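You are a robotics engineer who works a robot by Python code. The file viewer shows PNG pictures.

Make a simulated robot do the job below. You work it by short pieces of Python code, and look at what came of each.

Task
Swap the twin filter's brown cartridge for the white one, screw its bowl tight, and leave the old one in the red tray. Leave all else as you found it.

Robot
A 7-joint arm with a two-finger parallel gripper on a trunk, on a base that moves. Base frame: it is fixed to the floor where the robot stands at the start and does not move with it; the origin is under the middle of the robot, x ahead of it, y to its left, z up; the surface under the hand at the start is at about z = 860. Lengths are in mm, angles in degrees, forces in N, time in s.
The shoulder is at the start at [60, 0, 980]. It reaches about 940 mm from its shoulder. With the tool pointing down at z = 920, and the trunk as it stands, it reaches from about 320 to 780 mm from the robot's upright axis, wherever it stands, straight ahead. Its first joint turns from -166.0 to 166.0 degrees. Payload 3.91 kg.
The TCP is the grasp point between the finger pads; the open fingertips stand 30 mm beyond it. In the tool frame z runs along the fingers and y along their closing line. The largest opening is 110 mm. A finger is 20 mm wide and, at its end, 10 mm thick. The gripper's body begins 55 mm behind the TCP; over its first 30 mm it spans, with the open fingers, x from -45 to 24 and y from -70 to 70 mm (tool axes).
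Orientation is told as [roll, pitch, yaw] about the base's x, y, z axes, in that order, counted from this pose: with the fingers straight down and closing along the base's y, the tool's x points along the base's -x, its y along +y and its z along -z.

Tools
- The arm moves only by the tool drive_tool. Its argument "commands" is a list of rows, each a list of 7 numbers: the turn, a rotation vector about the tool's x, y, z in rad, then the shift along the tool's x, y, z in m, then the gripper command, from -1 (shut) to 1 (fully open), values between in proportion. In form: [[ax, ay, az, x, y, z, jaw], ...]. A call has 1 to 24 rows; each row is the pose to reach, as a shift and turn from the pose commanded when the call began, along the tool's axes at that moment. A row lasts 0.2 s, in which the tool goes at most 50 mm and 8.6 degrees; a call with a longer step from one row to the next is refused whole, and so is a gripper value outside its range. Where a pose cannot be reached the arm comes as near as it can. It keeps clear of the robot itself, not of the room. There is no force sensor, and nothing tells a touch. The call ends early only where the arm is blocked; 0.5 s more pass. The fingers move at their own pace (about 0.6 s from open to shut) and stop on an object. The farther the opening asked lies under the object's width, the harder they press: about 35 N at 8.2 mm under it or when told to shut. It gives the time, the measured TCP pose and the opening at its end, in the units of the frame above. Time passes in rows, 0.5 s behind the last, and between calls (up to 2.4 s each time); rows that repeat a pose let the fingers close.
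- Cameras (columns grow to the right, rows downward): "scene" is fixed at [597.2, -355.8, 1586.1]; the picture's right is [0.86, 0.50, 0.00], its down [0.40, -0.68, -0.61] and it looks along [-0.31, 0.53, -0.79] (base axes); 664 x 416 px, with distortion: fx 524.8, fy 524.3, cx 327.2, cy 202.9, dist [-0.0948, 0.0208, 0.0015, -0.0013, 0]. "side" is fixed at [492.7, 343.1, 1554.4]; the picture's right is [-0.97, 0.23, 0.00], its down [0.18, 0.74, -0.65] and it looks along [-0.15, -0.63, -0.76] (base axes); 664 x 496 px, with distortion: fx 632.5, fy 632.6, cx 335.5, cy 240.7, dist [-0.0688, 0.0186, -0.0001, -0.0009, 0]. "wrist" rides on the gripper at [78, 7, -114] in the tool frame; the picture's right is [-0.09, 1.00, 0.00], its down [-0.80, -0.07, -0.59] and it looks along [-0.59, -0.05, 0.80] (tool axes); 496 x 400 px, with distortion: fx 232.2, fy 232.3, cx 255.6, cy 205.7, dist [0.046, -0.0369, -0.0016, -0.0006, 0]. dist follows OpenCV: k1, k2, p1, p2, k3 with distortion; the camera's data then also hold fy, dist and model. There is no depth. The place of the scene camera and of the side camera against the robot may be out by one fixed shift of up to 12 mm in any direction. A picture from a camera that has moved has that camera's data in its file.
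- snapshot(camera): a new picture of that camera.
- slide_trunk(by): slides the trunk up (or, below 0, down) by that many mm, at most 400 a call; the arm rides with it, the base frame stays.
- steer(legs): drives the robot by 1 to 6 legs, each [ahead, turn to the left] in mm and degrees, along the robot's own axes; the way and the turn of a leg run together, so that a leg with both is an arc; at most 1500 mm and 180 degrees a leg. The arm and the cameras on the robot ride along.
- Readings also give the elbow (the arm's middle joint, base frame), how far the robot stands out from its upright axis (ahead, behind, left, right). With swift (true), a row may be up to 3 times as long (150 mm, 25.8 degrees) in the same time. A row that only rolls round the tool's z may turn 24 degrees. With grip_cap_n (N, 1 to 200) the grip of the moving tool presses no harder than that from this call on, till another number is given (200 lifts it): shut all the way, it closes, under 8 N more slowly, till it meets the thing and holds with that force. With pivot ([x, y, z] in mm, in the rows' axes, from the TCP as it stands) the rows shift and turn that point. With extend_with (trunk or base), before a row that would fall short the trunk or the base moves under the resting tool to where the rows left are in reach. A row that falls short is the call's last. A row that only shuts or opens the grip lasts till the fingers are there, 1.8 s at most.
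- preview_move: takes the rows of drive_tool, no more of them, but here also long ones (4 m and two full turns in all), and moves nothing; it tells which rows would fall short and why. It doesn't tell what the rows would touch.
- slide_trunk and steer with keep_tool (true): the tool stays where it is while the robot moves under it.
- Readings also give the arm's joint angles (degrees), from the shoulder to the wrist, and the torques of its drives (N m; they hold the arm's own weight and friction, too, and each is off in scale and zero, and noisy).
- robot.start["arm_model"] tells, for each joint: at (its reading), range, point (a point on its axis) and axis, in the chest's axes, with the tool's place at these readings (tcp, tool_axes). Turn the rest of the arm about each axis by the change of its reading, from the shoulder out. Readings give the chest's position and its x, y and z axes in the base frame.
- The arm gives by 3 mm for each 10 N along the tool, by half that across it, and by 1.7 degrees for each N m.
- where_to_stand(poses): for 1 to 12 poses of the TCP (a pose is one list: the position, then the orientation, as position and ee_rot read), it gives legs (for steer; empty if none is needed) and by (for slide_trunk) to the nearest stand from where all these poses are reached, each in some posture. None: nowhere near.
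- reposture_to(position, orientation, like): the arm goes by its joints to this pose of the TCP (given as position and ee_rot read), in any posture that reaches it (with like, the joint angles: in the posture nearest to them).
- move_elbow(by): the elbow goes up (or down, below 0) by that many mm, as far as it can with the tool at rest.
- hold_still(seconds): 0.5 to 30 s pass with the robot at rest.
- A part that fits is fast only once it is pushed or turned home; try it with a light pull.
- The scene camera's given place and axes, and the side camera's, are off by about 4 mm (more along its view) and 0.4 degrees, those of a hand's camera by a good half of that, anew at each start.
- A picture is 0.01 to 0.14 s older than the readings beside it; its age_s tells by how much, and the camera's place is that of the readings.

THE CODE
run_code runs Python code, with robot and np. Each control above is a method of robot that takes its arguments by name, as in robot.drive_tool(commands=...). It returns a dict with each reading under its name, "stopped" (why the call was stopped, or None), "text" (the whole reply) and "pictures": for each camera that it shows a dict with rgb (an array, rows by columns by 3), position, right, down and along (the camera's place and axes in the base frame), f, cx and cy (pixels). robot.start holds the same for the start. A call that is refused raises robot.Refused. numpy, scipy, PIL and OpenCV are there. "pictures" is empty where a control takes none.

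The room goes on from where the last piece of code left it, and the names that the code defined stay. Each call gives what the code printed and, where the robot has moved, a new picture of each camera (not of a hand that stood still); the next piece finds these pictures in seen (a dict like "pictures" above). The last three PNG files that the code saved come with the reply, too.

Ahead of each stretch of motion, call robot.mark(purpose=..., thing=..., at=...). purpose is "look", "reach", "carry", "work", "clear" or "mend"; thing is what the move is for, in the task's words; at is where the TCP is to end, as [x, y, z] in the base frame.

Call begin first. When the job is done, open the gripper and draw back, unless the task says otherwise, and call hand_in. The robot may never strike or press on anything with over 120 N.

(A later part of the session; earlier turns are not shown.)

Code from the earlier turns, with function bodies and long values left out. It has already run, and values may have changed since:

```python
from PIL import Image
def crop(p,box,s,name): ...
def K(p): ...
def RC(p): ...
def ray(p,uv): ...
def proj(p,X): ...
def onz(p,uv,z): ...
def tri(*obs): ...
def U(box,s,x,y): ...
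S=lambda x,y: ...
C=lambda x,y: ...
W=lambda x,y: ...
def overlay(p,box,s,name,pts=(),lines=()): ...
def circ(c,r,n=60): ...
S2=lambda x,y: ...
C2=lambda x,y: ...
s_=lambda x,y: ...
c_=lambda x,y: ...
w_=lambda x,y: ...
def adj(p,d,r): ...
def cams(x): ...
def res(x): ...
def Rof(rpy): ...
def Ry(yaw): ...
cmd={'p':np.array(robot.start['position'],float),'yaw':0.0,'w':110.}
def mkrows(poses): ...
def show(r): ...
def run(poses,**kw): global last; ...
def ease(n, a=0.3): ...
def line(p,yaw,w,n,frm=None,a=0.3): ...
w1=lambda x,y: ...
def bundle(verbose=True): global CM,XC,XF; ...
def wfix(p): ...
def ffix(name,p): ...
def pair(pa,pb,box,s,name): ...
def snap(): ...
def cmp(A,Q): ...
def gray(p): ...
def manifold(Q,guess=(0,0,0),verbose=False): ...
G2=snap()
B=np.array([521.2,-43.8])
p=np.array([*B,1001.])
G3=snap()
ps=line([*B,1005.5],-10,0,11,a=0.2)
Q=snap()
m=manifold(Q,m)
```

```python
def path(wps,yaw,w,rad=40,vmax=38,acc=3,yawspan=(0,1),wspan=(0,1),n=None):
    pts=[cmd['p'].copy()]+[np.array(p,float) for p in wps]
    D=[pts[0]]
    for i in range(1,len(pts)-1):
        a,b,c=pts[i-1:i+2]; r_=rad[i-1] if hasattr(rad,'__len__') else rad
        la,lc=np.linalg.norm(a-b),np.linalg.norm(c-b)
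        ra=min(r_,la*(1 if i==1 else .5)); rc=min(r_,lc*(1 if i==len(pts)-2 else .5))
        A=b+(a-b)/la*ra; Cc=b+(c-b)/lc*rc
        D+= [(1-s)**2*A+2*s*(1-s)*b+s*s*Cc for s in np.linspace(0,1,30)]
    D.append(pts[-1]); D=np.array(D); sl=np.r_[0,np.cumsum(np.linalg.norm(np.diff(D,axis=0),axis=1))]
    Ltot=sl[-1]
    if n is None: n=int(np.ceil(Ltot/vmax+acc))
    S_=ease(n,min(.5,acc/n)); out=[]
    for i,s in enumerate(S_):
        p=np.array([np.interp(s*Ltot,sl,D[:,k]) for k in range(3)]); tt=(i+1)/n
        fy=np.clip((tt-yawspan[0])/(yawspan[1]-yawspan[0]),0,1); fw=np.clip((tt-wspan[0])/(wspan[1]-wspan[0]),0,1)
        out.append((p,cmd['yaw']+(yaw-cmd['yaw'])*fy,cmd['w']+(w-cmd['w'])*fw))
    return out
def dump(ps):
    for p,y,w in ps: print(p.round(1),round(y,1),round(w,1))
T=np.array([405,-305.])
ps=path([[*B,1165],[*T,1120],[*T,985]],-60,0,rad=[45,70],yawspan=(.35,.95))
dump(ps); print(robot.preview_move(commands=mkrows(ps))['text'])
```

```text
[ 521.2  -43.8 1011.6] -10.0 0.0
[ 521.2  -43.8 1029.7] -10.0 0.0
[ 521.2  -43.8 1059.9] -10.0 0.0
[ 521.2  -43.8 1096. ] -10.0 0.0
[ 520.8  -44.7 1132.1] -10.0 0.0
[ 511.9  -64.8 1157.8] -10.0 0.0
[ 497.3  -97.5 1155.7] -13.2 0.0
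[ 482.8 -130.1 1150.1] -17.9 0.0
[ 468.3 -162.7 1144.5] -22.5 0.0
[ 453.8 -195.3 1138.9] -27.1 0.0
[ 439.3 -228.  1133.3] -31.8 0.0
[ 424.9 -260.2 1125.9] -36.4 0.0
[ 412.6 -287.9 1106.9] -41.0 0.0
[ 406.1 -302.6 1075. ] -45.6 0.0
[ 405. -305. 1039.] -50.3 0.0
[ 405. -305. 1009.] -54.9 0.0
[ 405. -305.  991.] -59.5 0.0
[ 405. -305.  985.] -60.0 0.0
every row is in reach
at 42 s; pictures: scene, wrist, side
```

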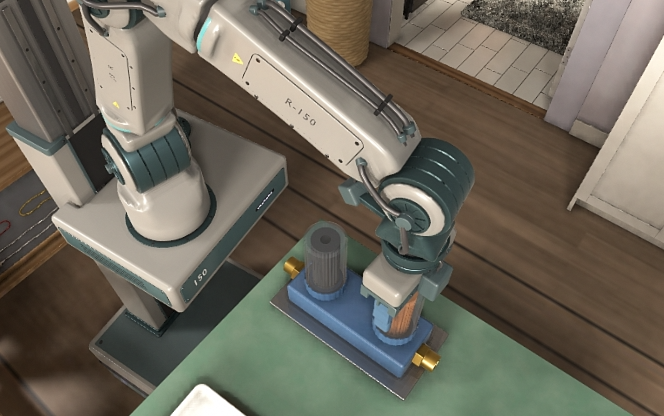

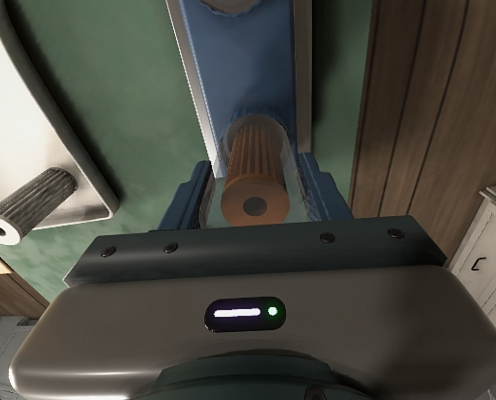

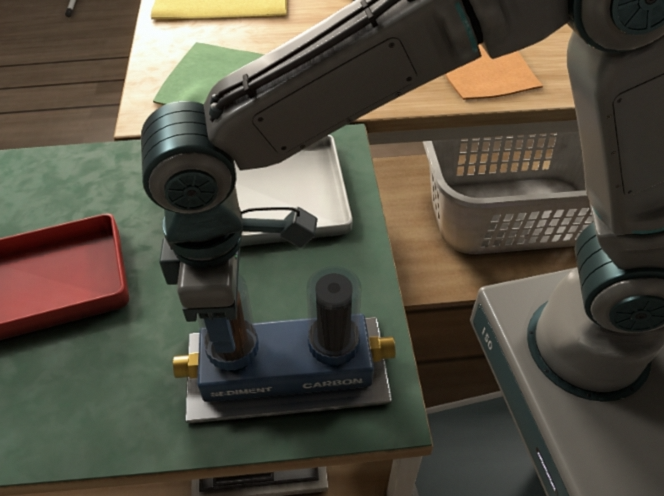

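```python
FREE=dict(Q)
robot.mark(purpose='carry',thing='bowl, to rest in the white tray',at=[405,-305,950])
ps=path([[*B,1160],[*T,1115],[*T,975]],-60,0,rad=[42,70],yawspan=(.35,.95),vmax=35,acc=4)
r=run(ps)
Q=snap()
crop(Q['side'],(240,90,380,260),6,'a.png'); crop(Q['wrist'],(150,40,360,240),5,'b.png'); crop(Q['scene'],(360,260,435,360),10,'c.png')
```

```text
cmd [ 405. -305.  975.] -60.0 0.0
t 46.2 pos [403.3, -304.2, 976.6] rot [-0.1, 0.2, -59.8] w 57.5 stop None 
   q [41.3, 16.3, -0.2, 105.6, -0.1, 58.3, 18.4] tau [0.58, -15.68, 0.14, -8.07, 0.01, -0.14, 0.02]
at 46 s; pictures: scene, wrist, side, a.png, b.png, c.png
```

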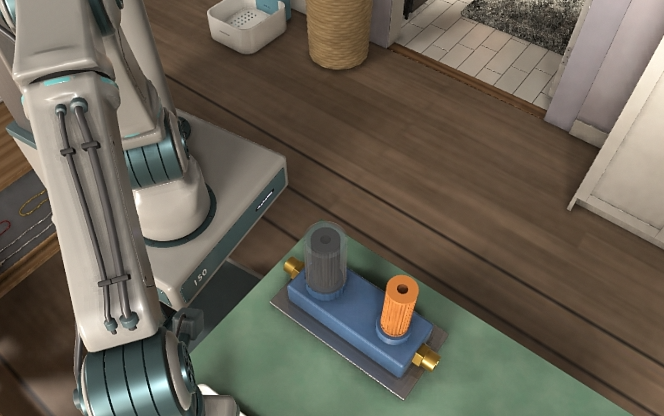

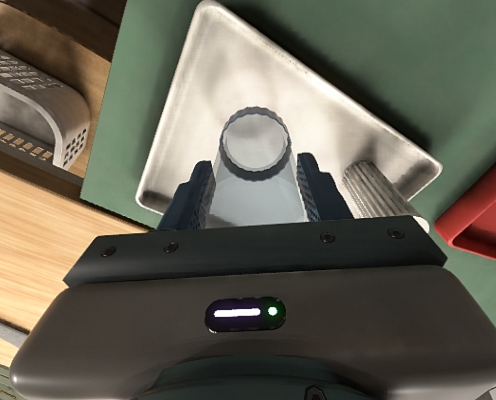

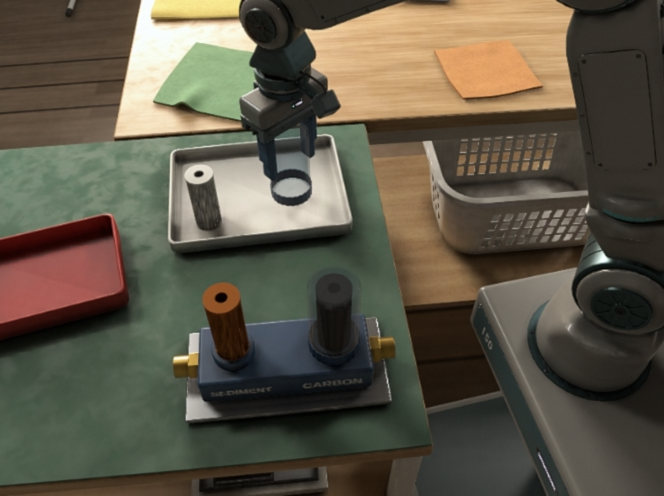

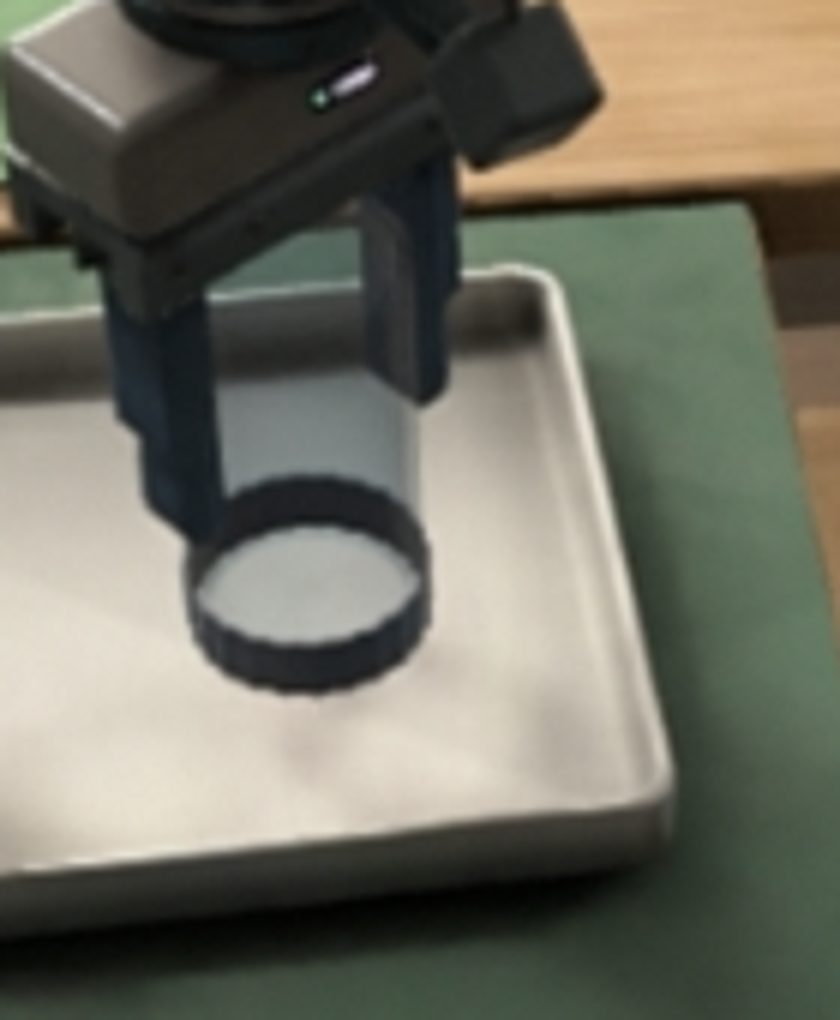

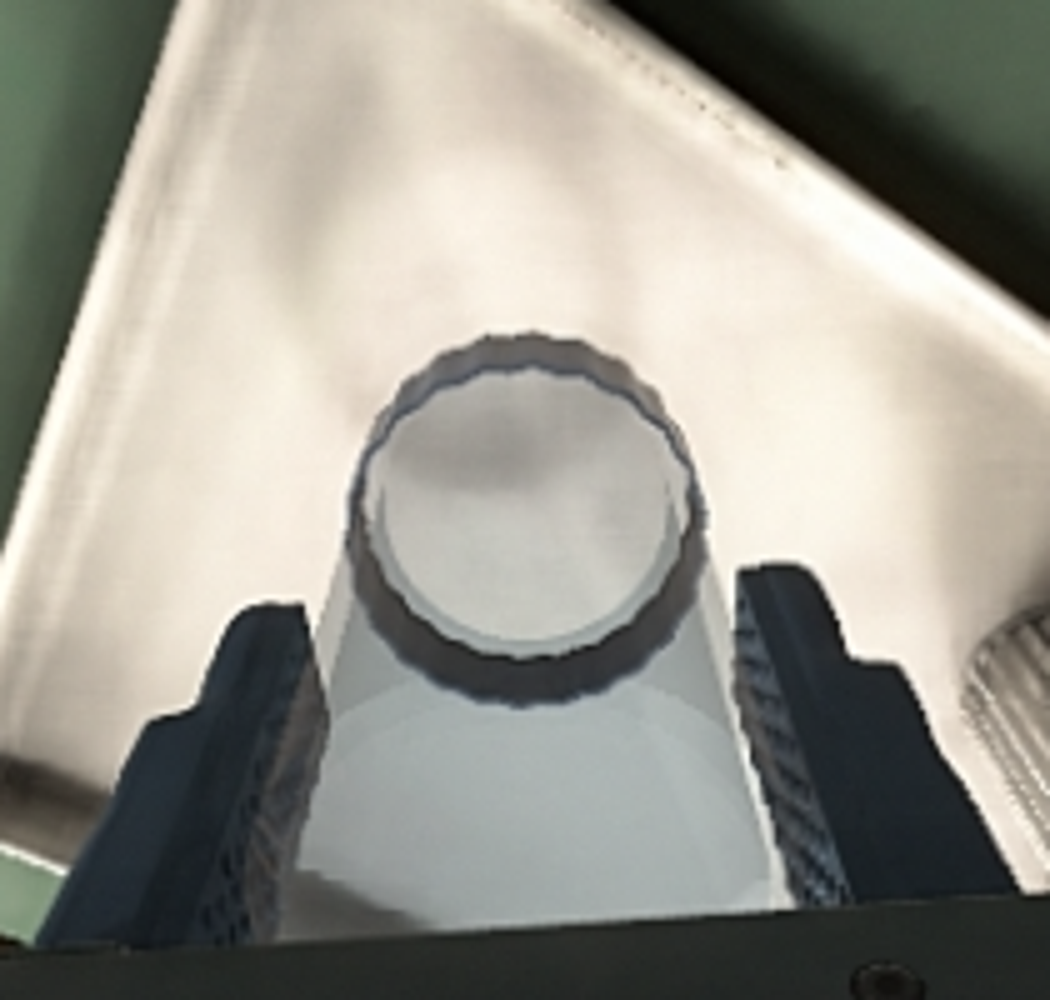

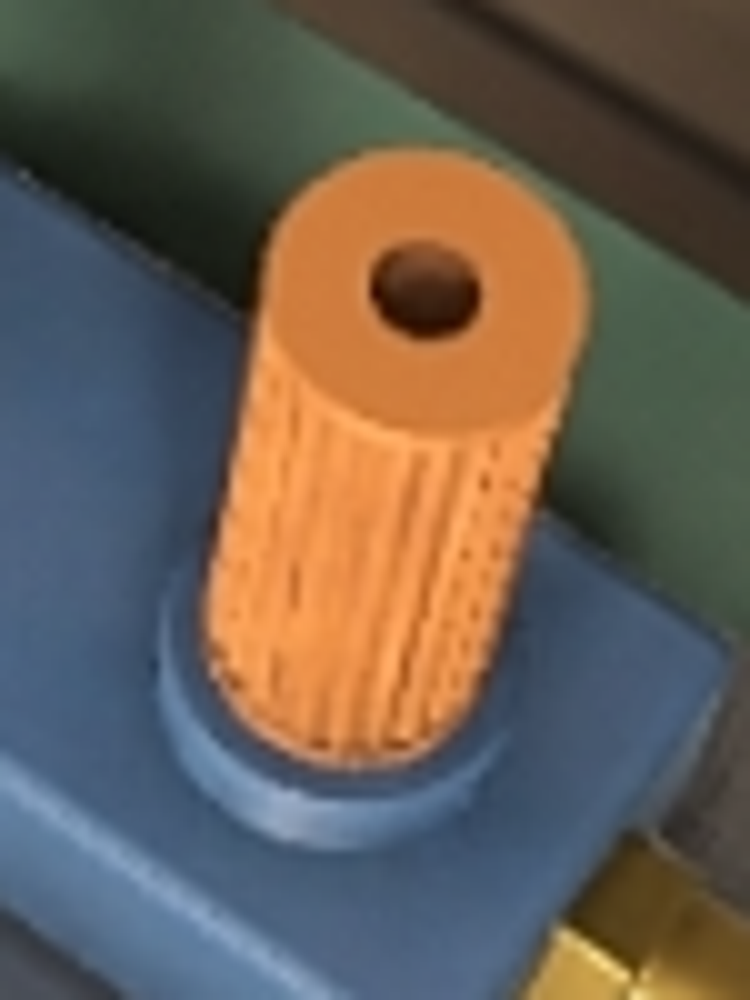

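```python
H=dict(Q)
tp=np.array(last['position']); print(tp)
Bc=XF['brown'][:2]+m[:2]; print(Bc)
L=[circ(tp+[0,0,-86],30),circ(tp+[0,0,-72],30)]
W0=XF['white']
L2=[circ(W0,19.3),circ([*W0[:2],863],19.3)]
overlay(ffix('side',H['side']),(175,150,325,240),8,'a.png',lines=L+L2)
overlay(wfix(H['wrist']),(200,90,440,240),5,'b.png',lines=L+L2)
L3=[circ([*Bc,1018.3],19.3),circ([*Bc,922],19.3),circ([*Bc,922],24.5),circ([*Bc,908],24.5)]
overlay(ffix('scene',H['scene']),(360,260,435,360),8,'c1.png',lines=L3)
overlay(ffix('side',H['side']),(190,275,270,375),8,'c2.png',lines=L3)
Image.fromarray(np.hstack([np.array(Image.open('c1.png')),np.array(Image.open('c2.png'))])).save('c.png')
import os; os.remove('c1.png'); os.remove('c2.png')
```

```text
[ 403.3 -304.2  976.6]
[522.078 -43.236]
at 46 s; pictures: a.png, b.png, c.png
```

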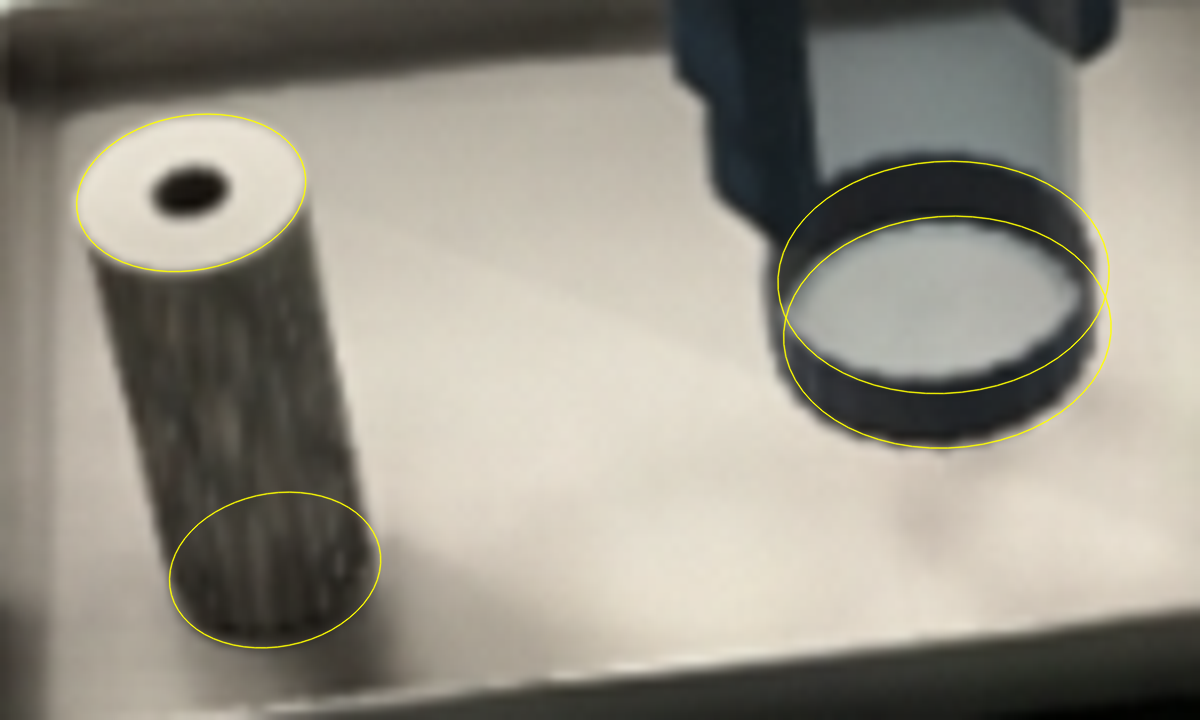

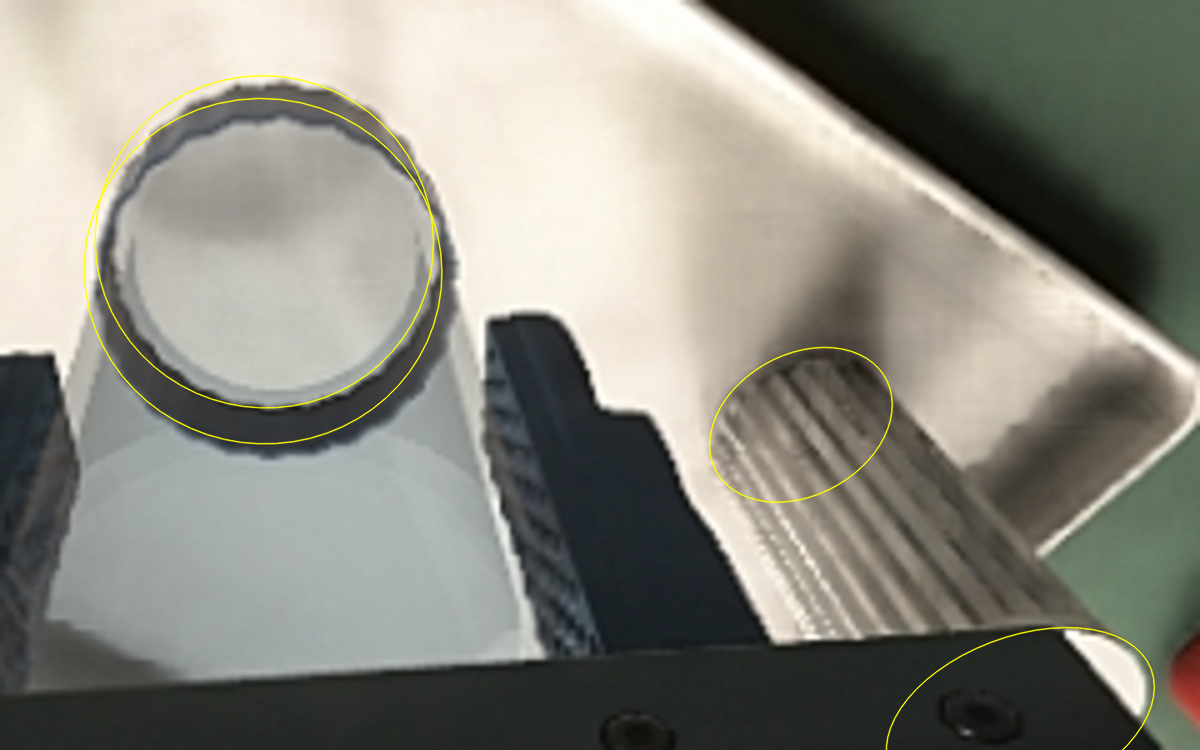

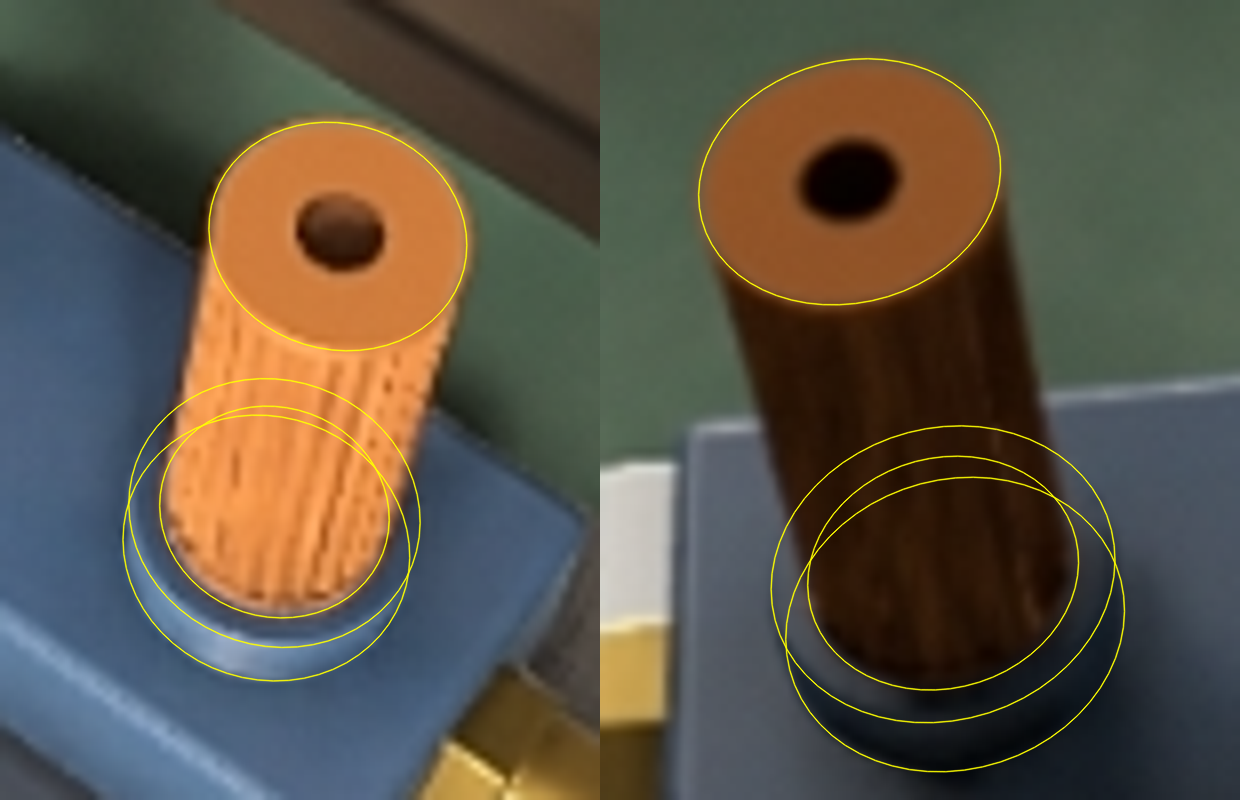

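```python
ps=line([*T,947],-60,0,5,a=.4)
r=run(ps)
```

```text
cmd [ 405. -305.  947.] -60.0 0.0
t 47.6 pos [404.2, -305.0, 947.4] rot [0.0, 0.1, -59.8] w 57.5 stop None 
   q [41.1, 18.4, -0.3, 107.7, 0.0, 54.1, 18.3] tau [0.58, -15.21, 0.15, -7.63, -0.04, -0.18, 0.01]
at 48 s; pictures: scene, wrist, side
```

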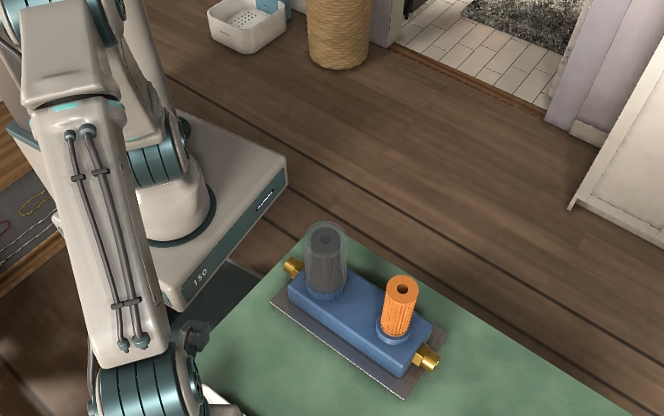

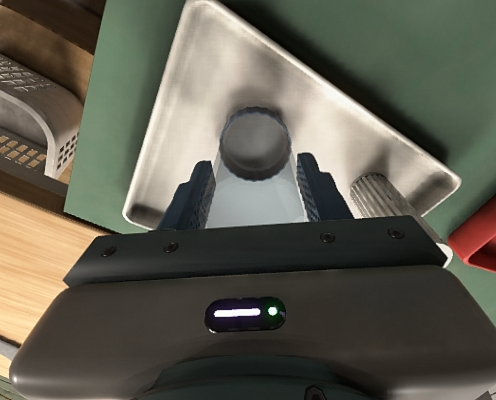

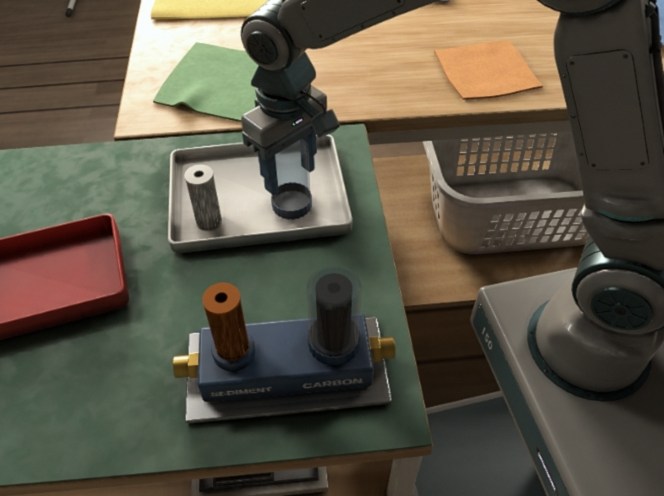

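```python
Q=dict(seen); H2=dict(seen)
pair(H['side'],Q['side'],(255,150,330,235),8,'a.png'); pair(H['wrist'],Q['wrist'],(200,80,320,220),5,'b.png')
for i in range(4): print(robot.snapshot(camera='wrist').get('joint torques'))
```

```text
None
None
None
None
at 48 s; pictures: a.png, b.png
```

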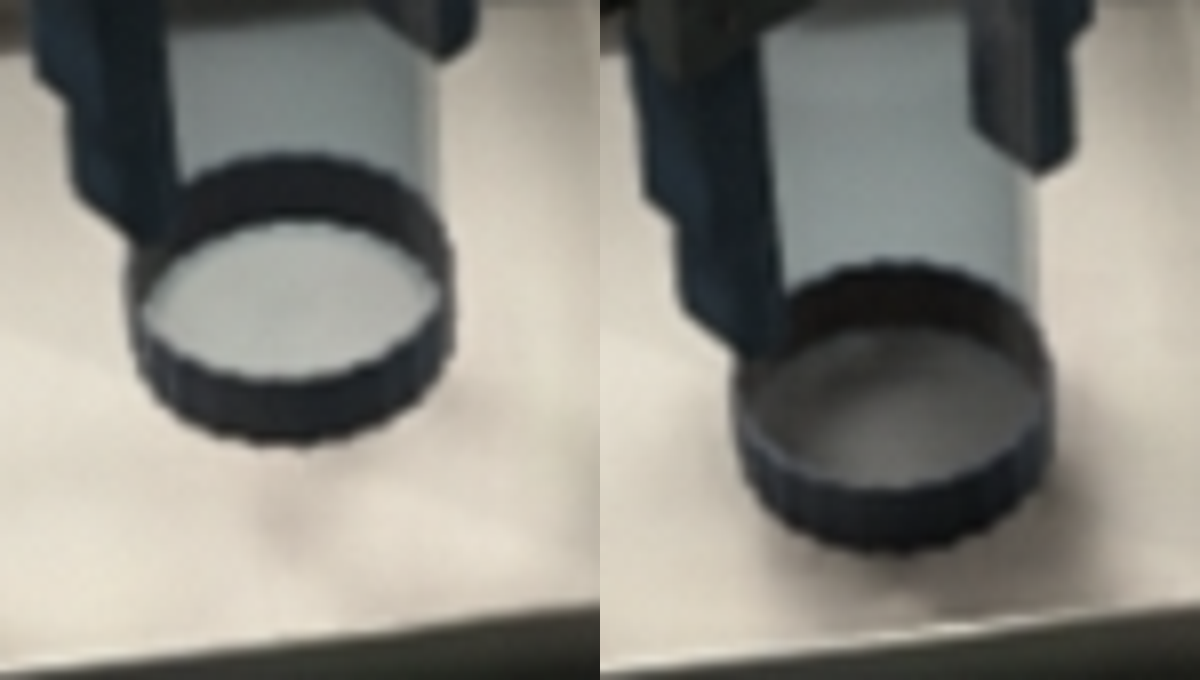

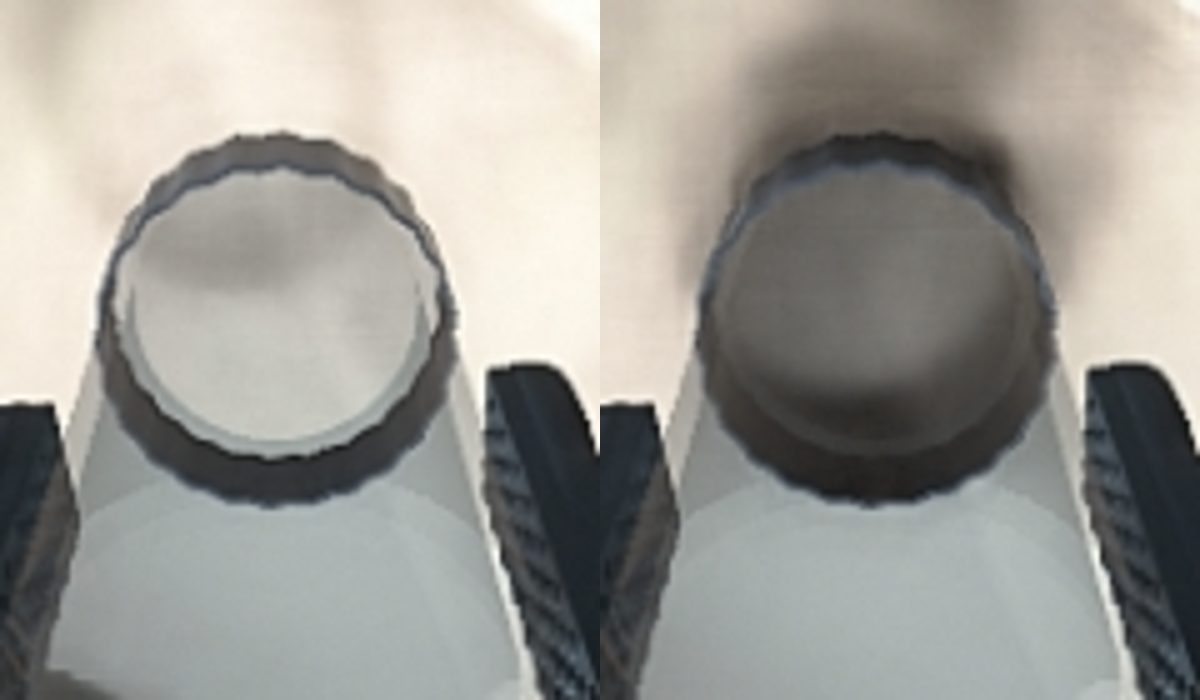

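```python
robot.mark(purpose='clear',thing='bowl',at=[405,-305,1030])
p=np.array([*T,946.])
r=run([(p,-60,0),(p,-60,80)])
H3=snap()
B=np.array([521.4,-43.6])
robot.mark(purpose='reach',thing='brown cartridge',at=[521.4,-43.6,995])
ps=path([[*T,1065],[*B,1100],[*B,1062]],-60,72,rad=[45,38],vmax=40,acc=3,wspan=(.4,.9))
dump(ps)
r=run(ps)
Q=snap()
pair(H2['side'],H3['side'],(255,150,330,235),8,'a.png')
overlay(wfix(Q['wrist']),(190,60,330,230),6,'b.png',lines=[circ([*B,1018.3],19.3),circ([*B,923],19.3)])
```

```text
cmd [ 405. -305.  946.] -60 80
t 48.2 pos [405.1, -304.7, 946.5] rot [0.0, 0.1, -59.8] w 79.7 stop None 
   q [41.1, 18.5, -0.3, 107.8, 0.0, 53.9, 18.3] tau [0.25, -15.47, 0.3, -7.43, -0.06, -0.04, 0.07]
[ 405.  -305.   952.3] -60.0 80.0
[ 405.  -305.   971.2] -60.0 80.0
[ 405.  -305.  1002.6] -60.0 80.0
[ 406.1 -302.4 1040. ] -60.0 80.0
[ 416.3 -279.6 1066.4] -60.0 80.0
[ 431.3 -245.8 1072.9] -60.0 79.5
[ 446.5 -211.7 1077.5] -60.0 78.4
[ 461.8 -177.5 1082.1] -60.0 77.3
[ 477.  -143.4 1086.6] -60.0 76.1
[ 492.2 -109.2 1091.2] -60.0 75.0
[ 507.4  -75.1 1095.7] -60.0 73.8
[ 518.9  -49.3 1085.8] -60.0 72.7
[ 521.3  -43.9 1068.2] -60.0 72.0
[ 521.4  -43.6 1062. ] -60.0 72.0
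cmd [ 521.4  -43.6 1062. ] -60.0 72.0
t 51.6 pos [521.7, -43.2, 1063.2] rot [0.0, 0.0, -60.1] w 71.8 stop None 
   q [14.9, 12.8, 11.5, 95.8, -2.7, 71.7, 57.3] tau [0.73, -14.53, 0.69, -8.23, 0.05, -0.06, 0.01]
at 52 s; pictures: scene, wrist, side, a.png, b.png
```

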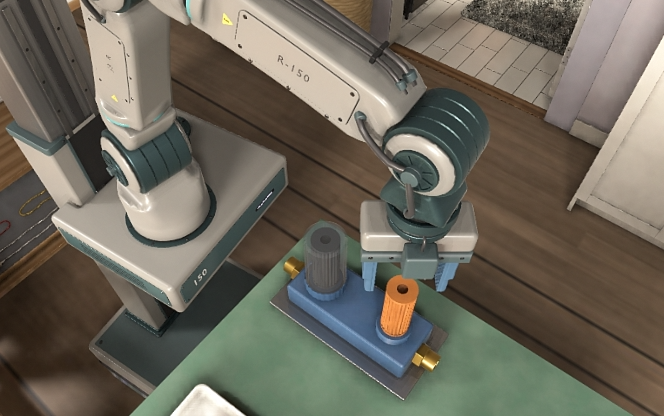

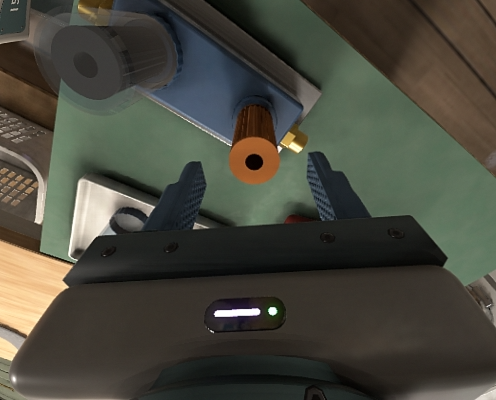

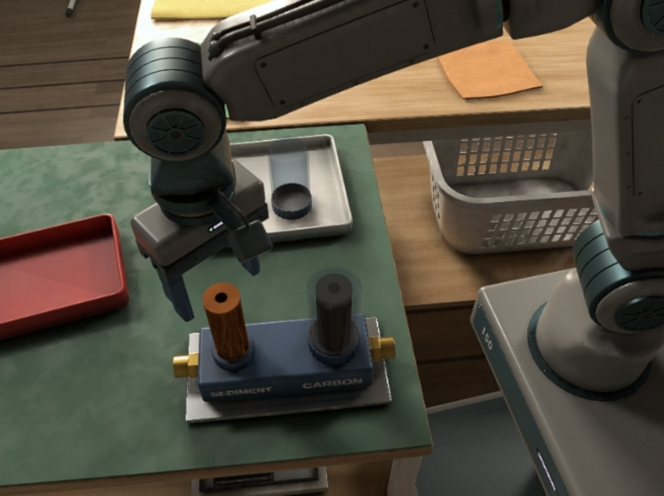

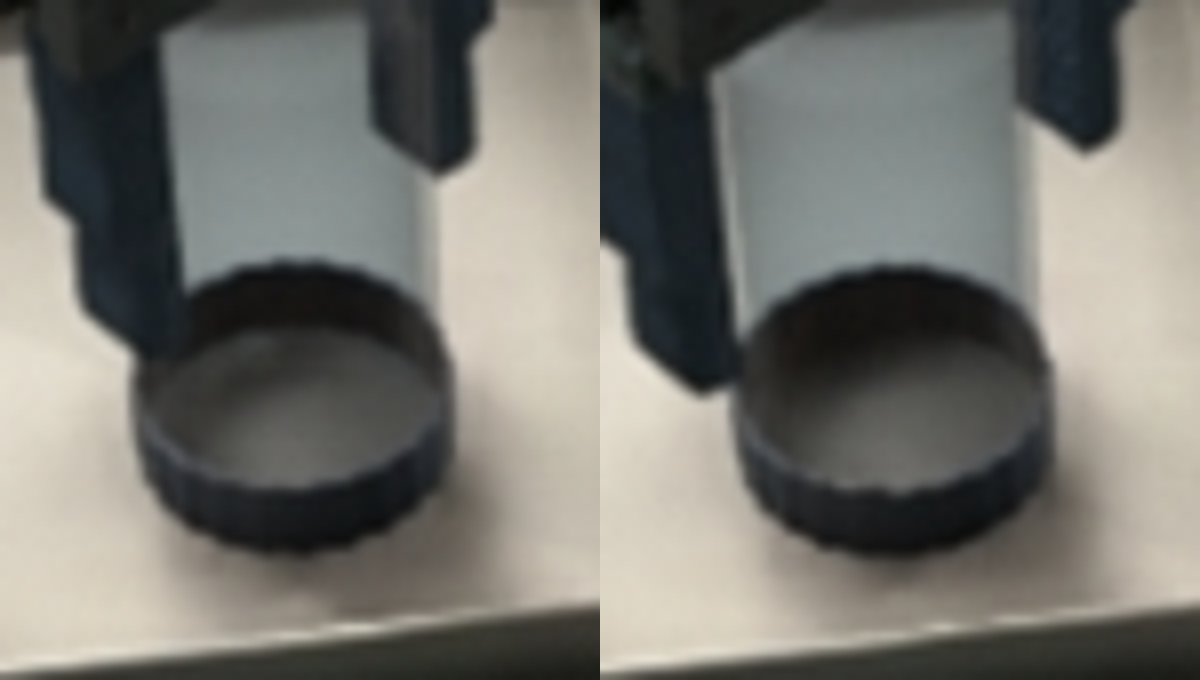

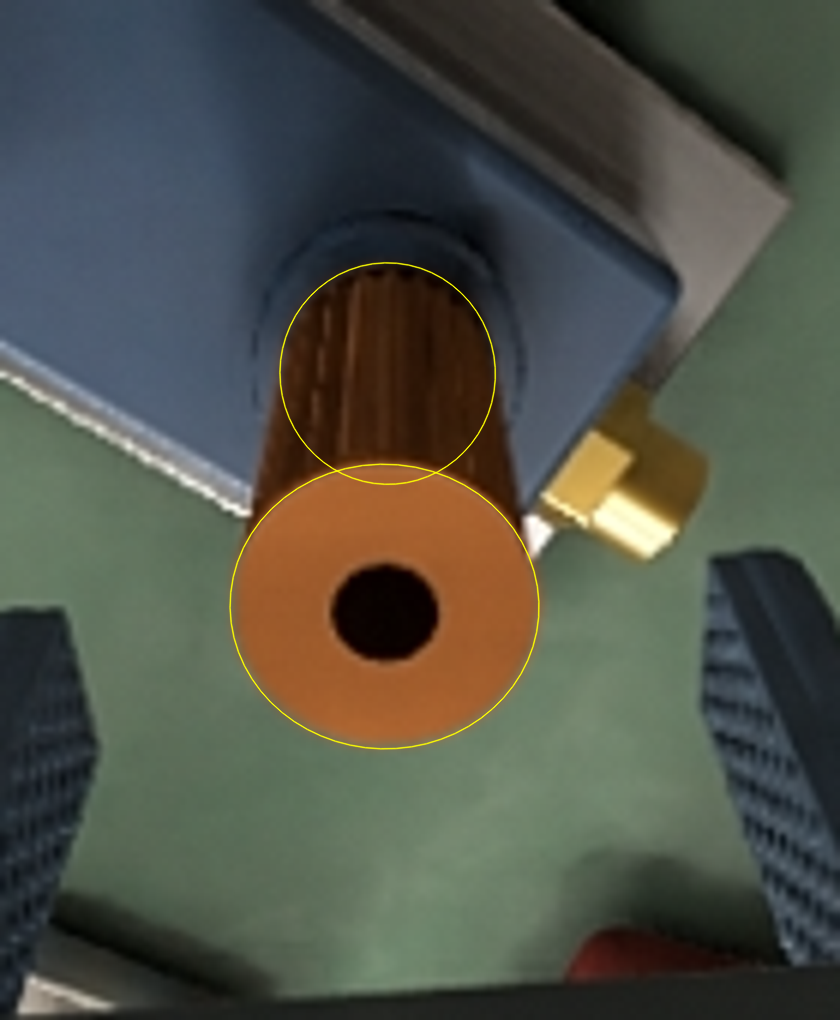

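```python
HB=dict(Q)
ps=line([*B,995],-60,62,5,a=.4); ps+=[(ps[-1][0],-60,62),(ps[-1][0],-60,0)]
r=run(ps)
GB=snap()
robot.mark(purpose='work',thing='pull the brown cartridge off its seat',at=[521.4,-43.6,1015])
r=run(line([*B,1012],-60,0,6,a=.3))
Q=snap(); cmp(GB,Q); m=manifold(Q,m)
```

```text
cmd [521.4 -43.6 995. ] -60 0
t 53.9 pos [521.3, -43.2, 995.4] rot [-0.2, 0.1, -60.1] w 37.4 stop None 
   q [17.3, 16.0, 14.5, 103.2, -4.6, 61.4, 59.0] tau [0.04, -13.96, 0.85, -7.98, -0.08, -0.1, 0.09]
cmd [ 521.4  -43.6 1012. ] -60.0 0.0
t 55.4 pos [520.6, -43.4, 1013.6] rot [-0.1, 0.1, -60.1] w 37.4 stop None 
   q [17.3, 15.0, 14.4, 101.5, -4.3, 64.1, 58.7] tau [0.21, -14.7, 0.84, -8.36, 0.0, -0.03, 0.04]
manifold shift [0.57 1.61 0.52] n 22 med res 0.07
at 55 s; pictures: scene, wrist, side, a.png, b.png, c.png
```

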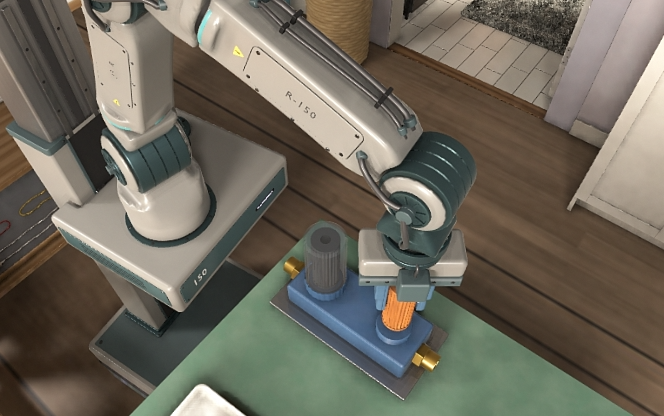

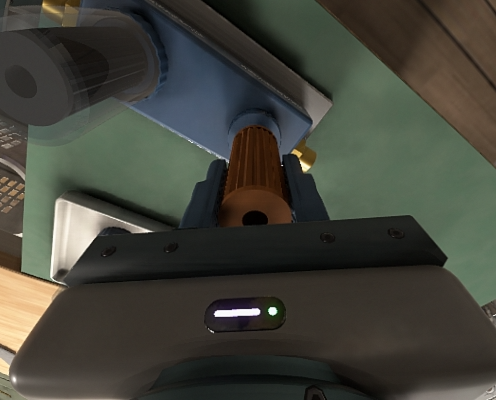

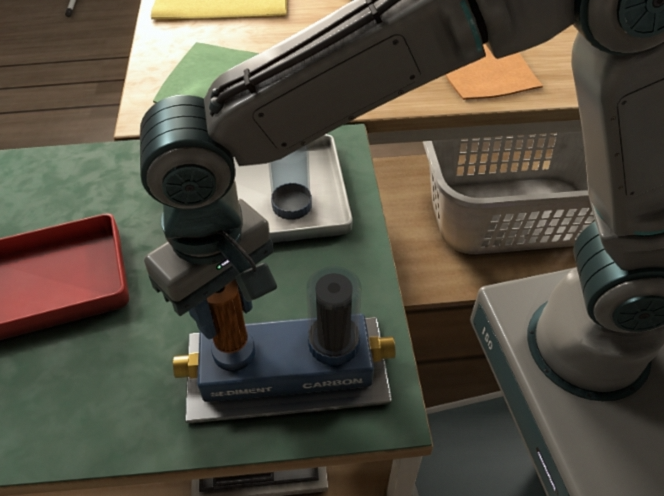

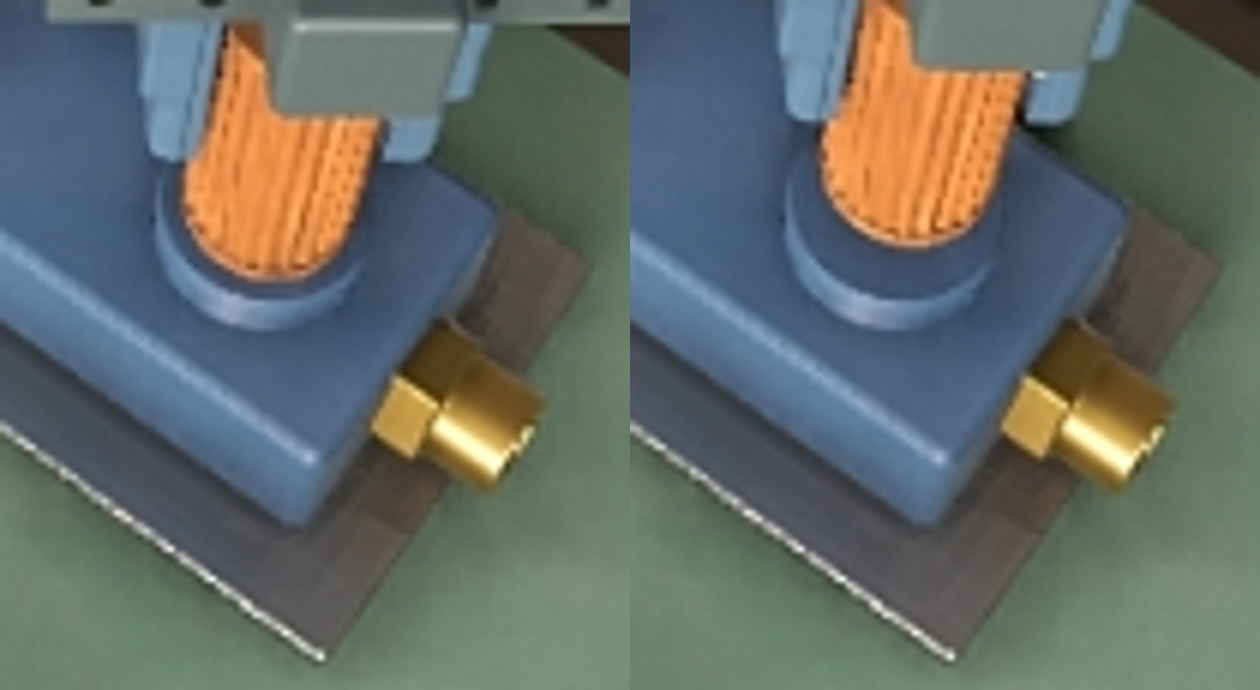

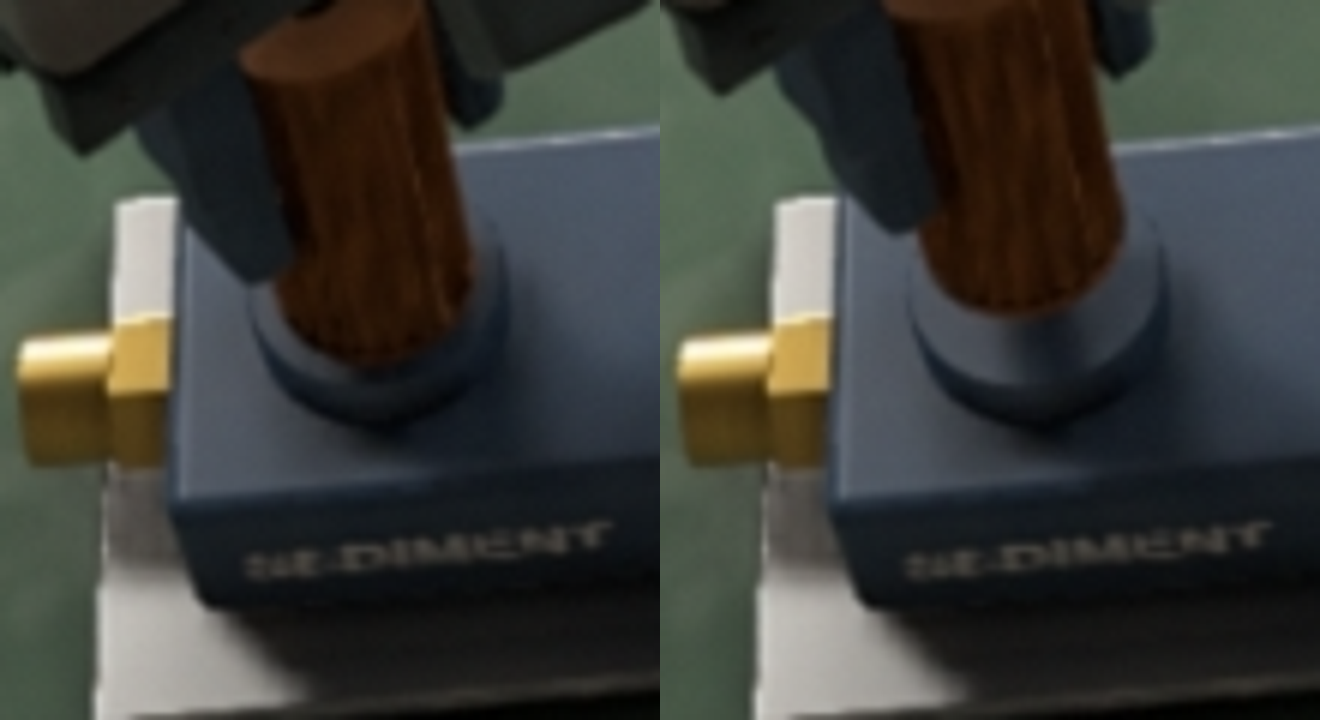

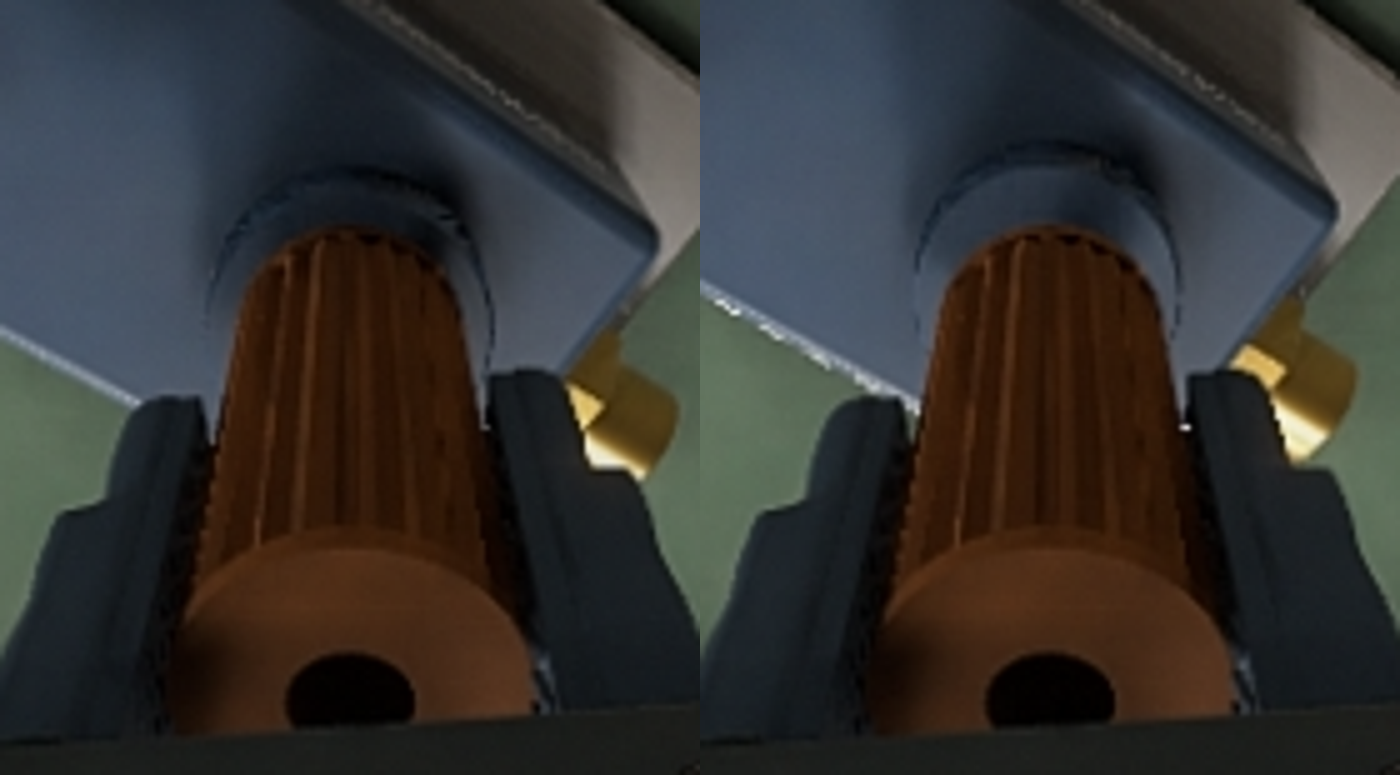

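```python
RT=np.array([715,-243.])
robot.mark(purpose='carry',thing='brown cartridge to the red tray',at=[715,-243,934])
ps=path([[*B,1100],[*RT,1050],[*RT,950]],-60,0,rad=[35,60],vmax=36,acc=3)
dump(ps)
pv=robot.preview_move(commands=mkrows(ps+[(np.array([*RT,930]),-60,0)])); print(pv['text'])
if 'every row' in pv['text']:
    r=run(ps); Q=snap(); HR=dict(Q)
    crop(Q['side'],(0,150,160,340),6,'a.png'); crop(Q['scene'],(360,280,435,360),12,'b.png'); crop(Q['side'],(195,320,275,385),12,'c.png')
```

```text
[ 521.4  -43.6 1017.6] -60.0 0.0
[ 521.4  -43.6 1034.5] -60.0 0.0
[ 521.4  -43.6 1062.5] -60.0 0.0
[ 529.7  -52.2 1091.9] -60.0 0.0
[ 552.6  -75.8 1091.9] -60.0 0.0
[ 575.7  -99.5 1086. ] -60.0 0.0
[ 598.7 -123.2 1080. ] -60.0 0.0
[ 621.7 -146.9 1074.1] -60.0 0.0
[ 644.7 -170.6 1068.2] -60.0 0.0
[ 667.7 -194.3 1062.2] -60.0 0.0
[ 690.2 -217.4 1053.4] -60.0 0.0
[ 707.7 -235.4 1031.9] -60.0 0.0
[ 714.7 -242.7 1000.2] -60.0 0.0
[ 715.  -243.   972.3] -60.0 0.0
[ 715.  -243.   955.5] -60.0 0.0
[ 715. -243.  950.] -60.0 0.0
every row is in reach
cmd [ 715. -243.  950.] -60.0 0.0
t 58.4 pos [705.6, -232.8, 1035.1] rot [-0.1, 0.0, -60.1] w 37.4 stop None 
   q [20.8, 64.0, 10.8, 11.2, -10.2, 105.0, 41.4] tau [0.54, -26.33, 0.31, -7.42, -0.12, -0.14, 0.02]
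at 58 s; pictures: scene, wrist, side, a.png, b.png, c.png
```

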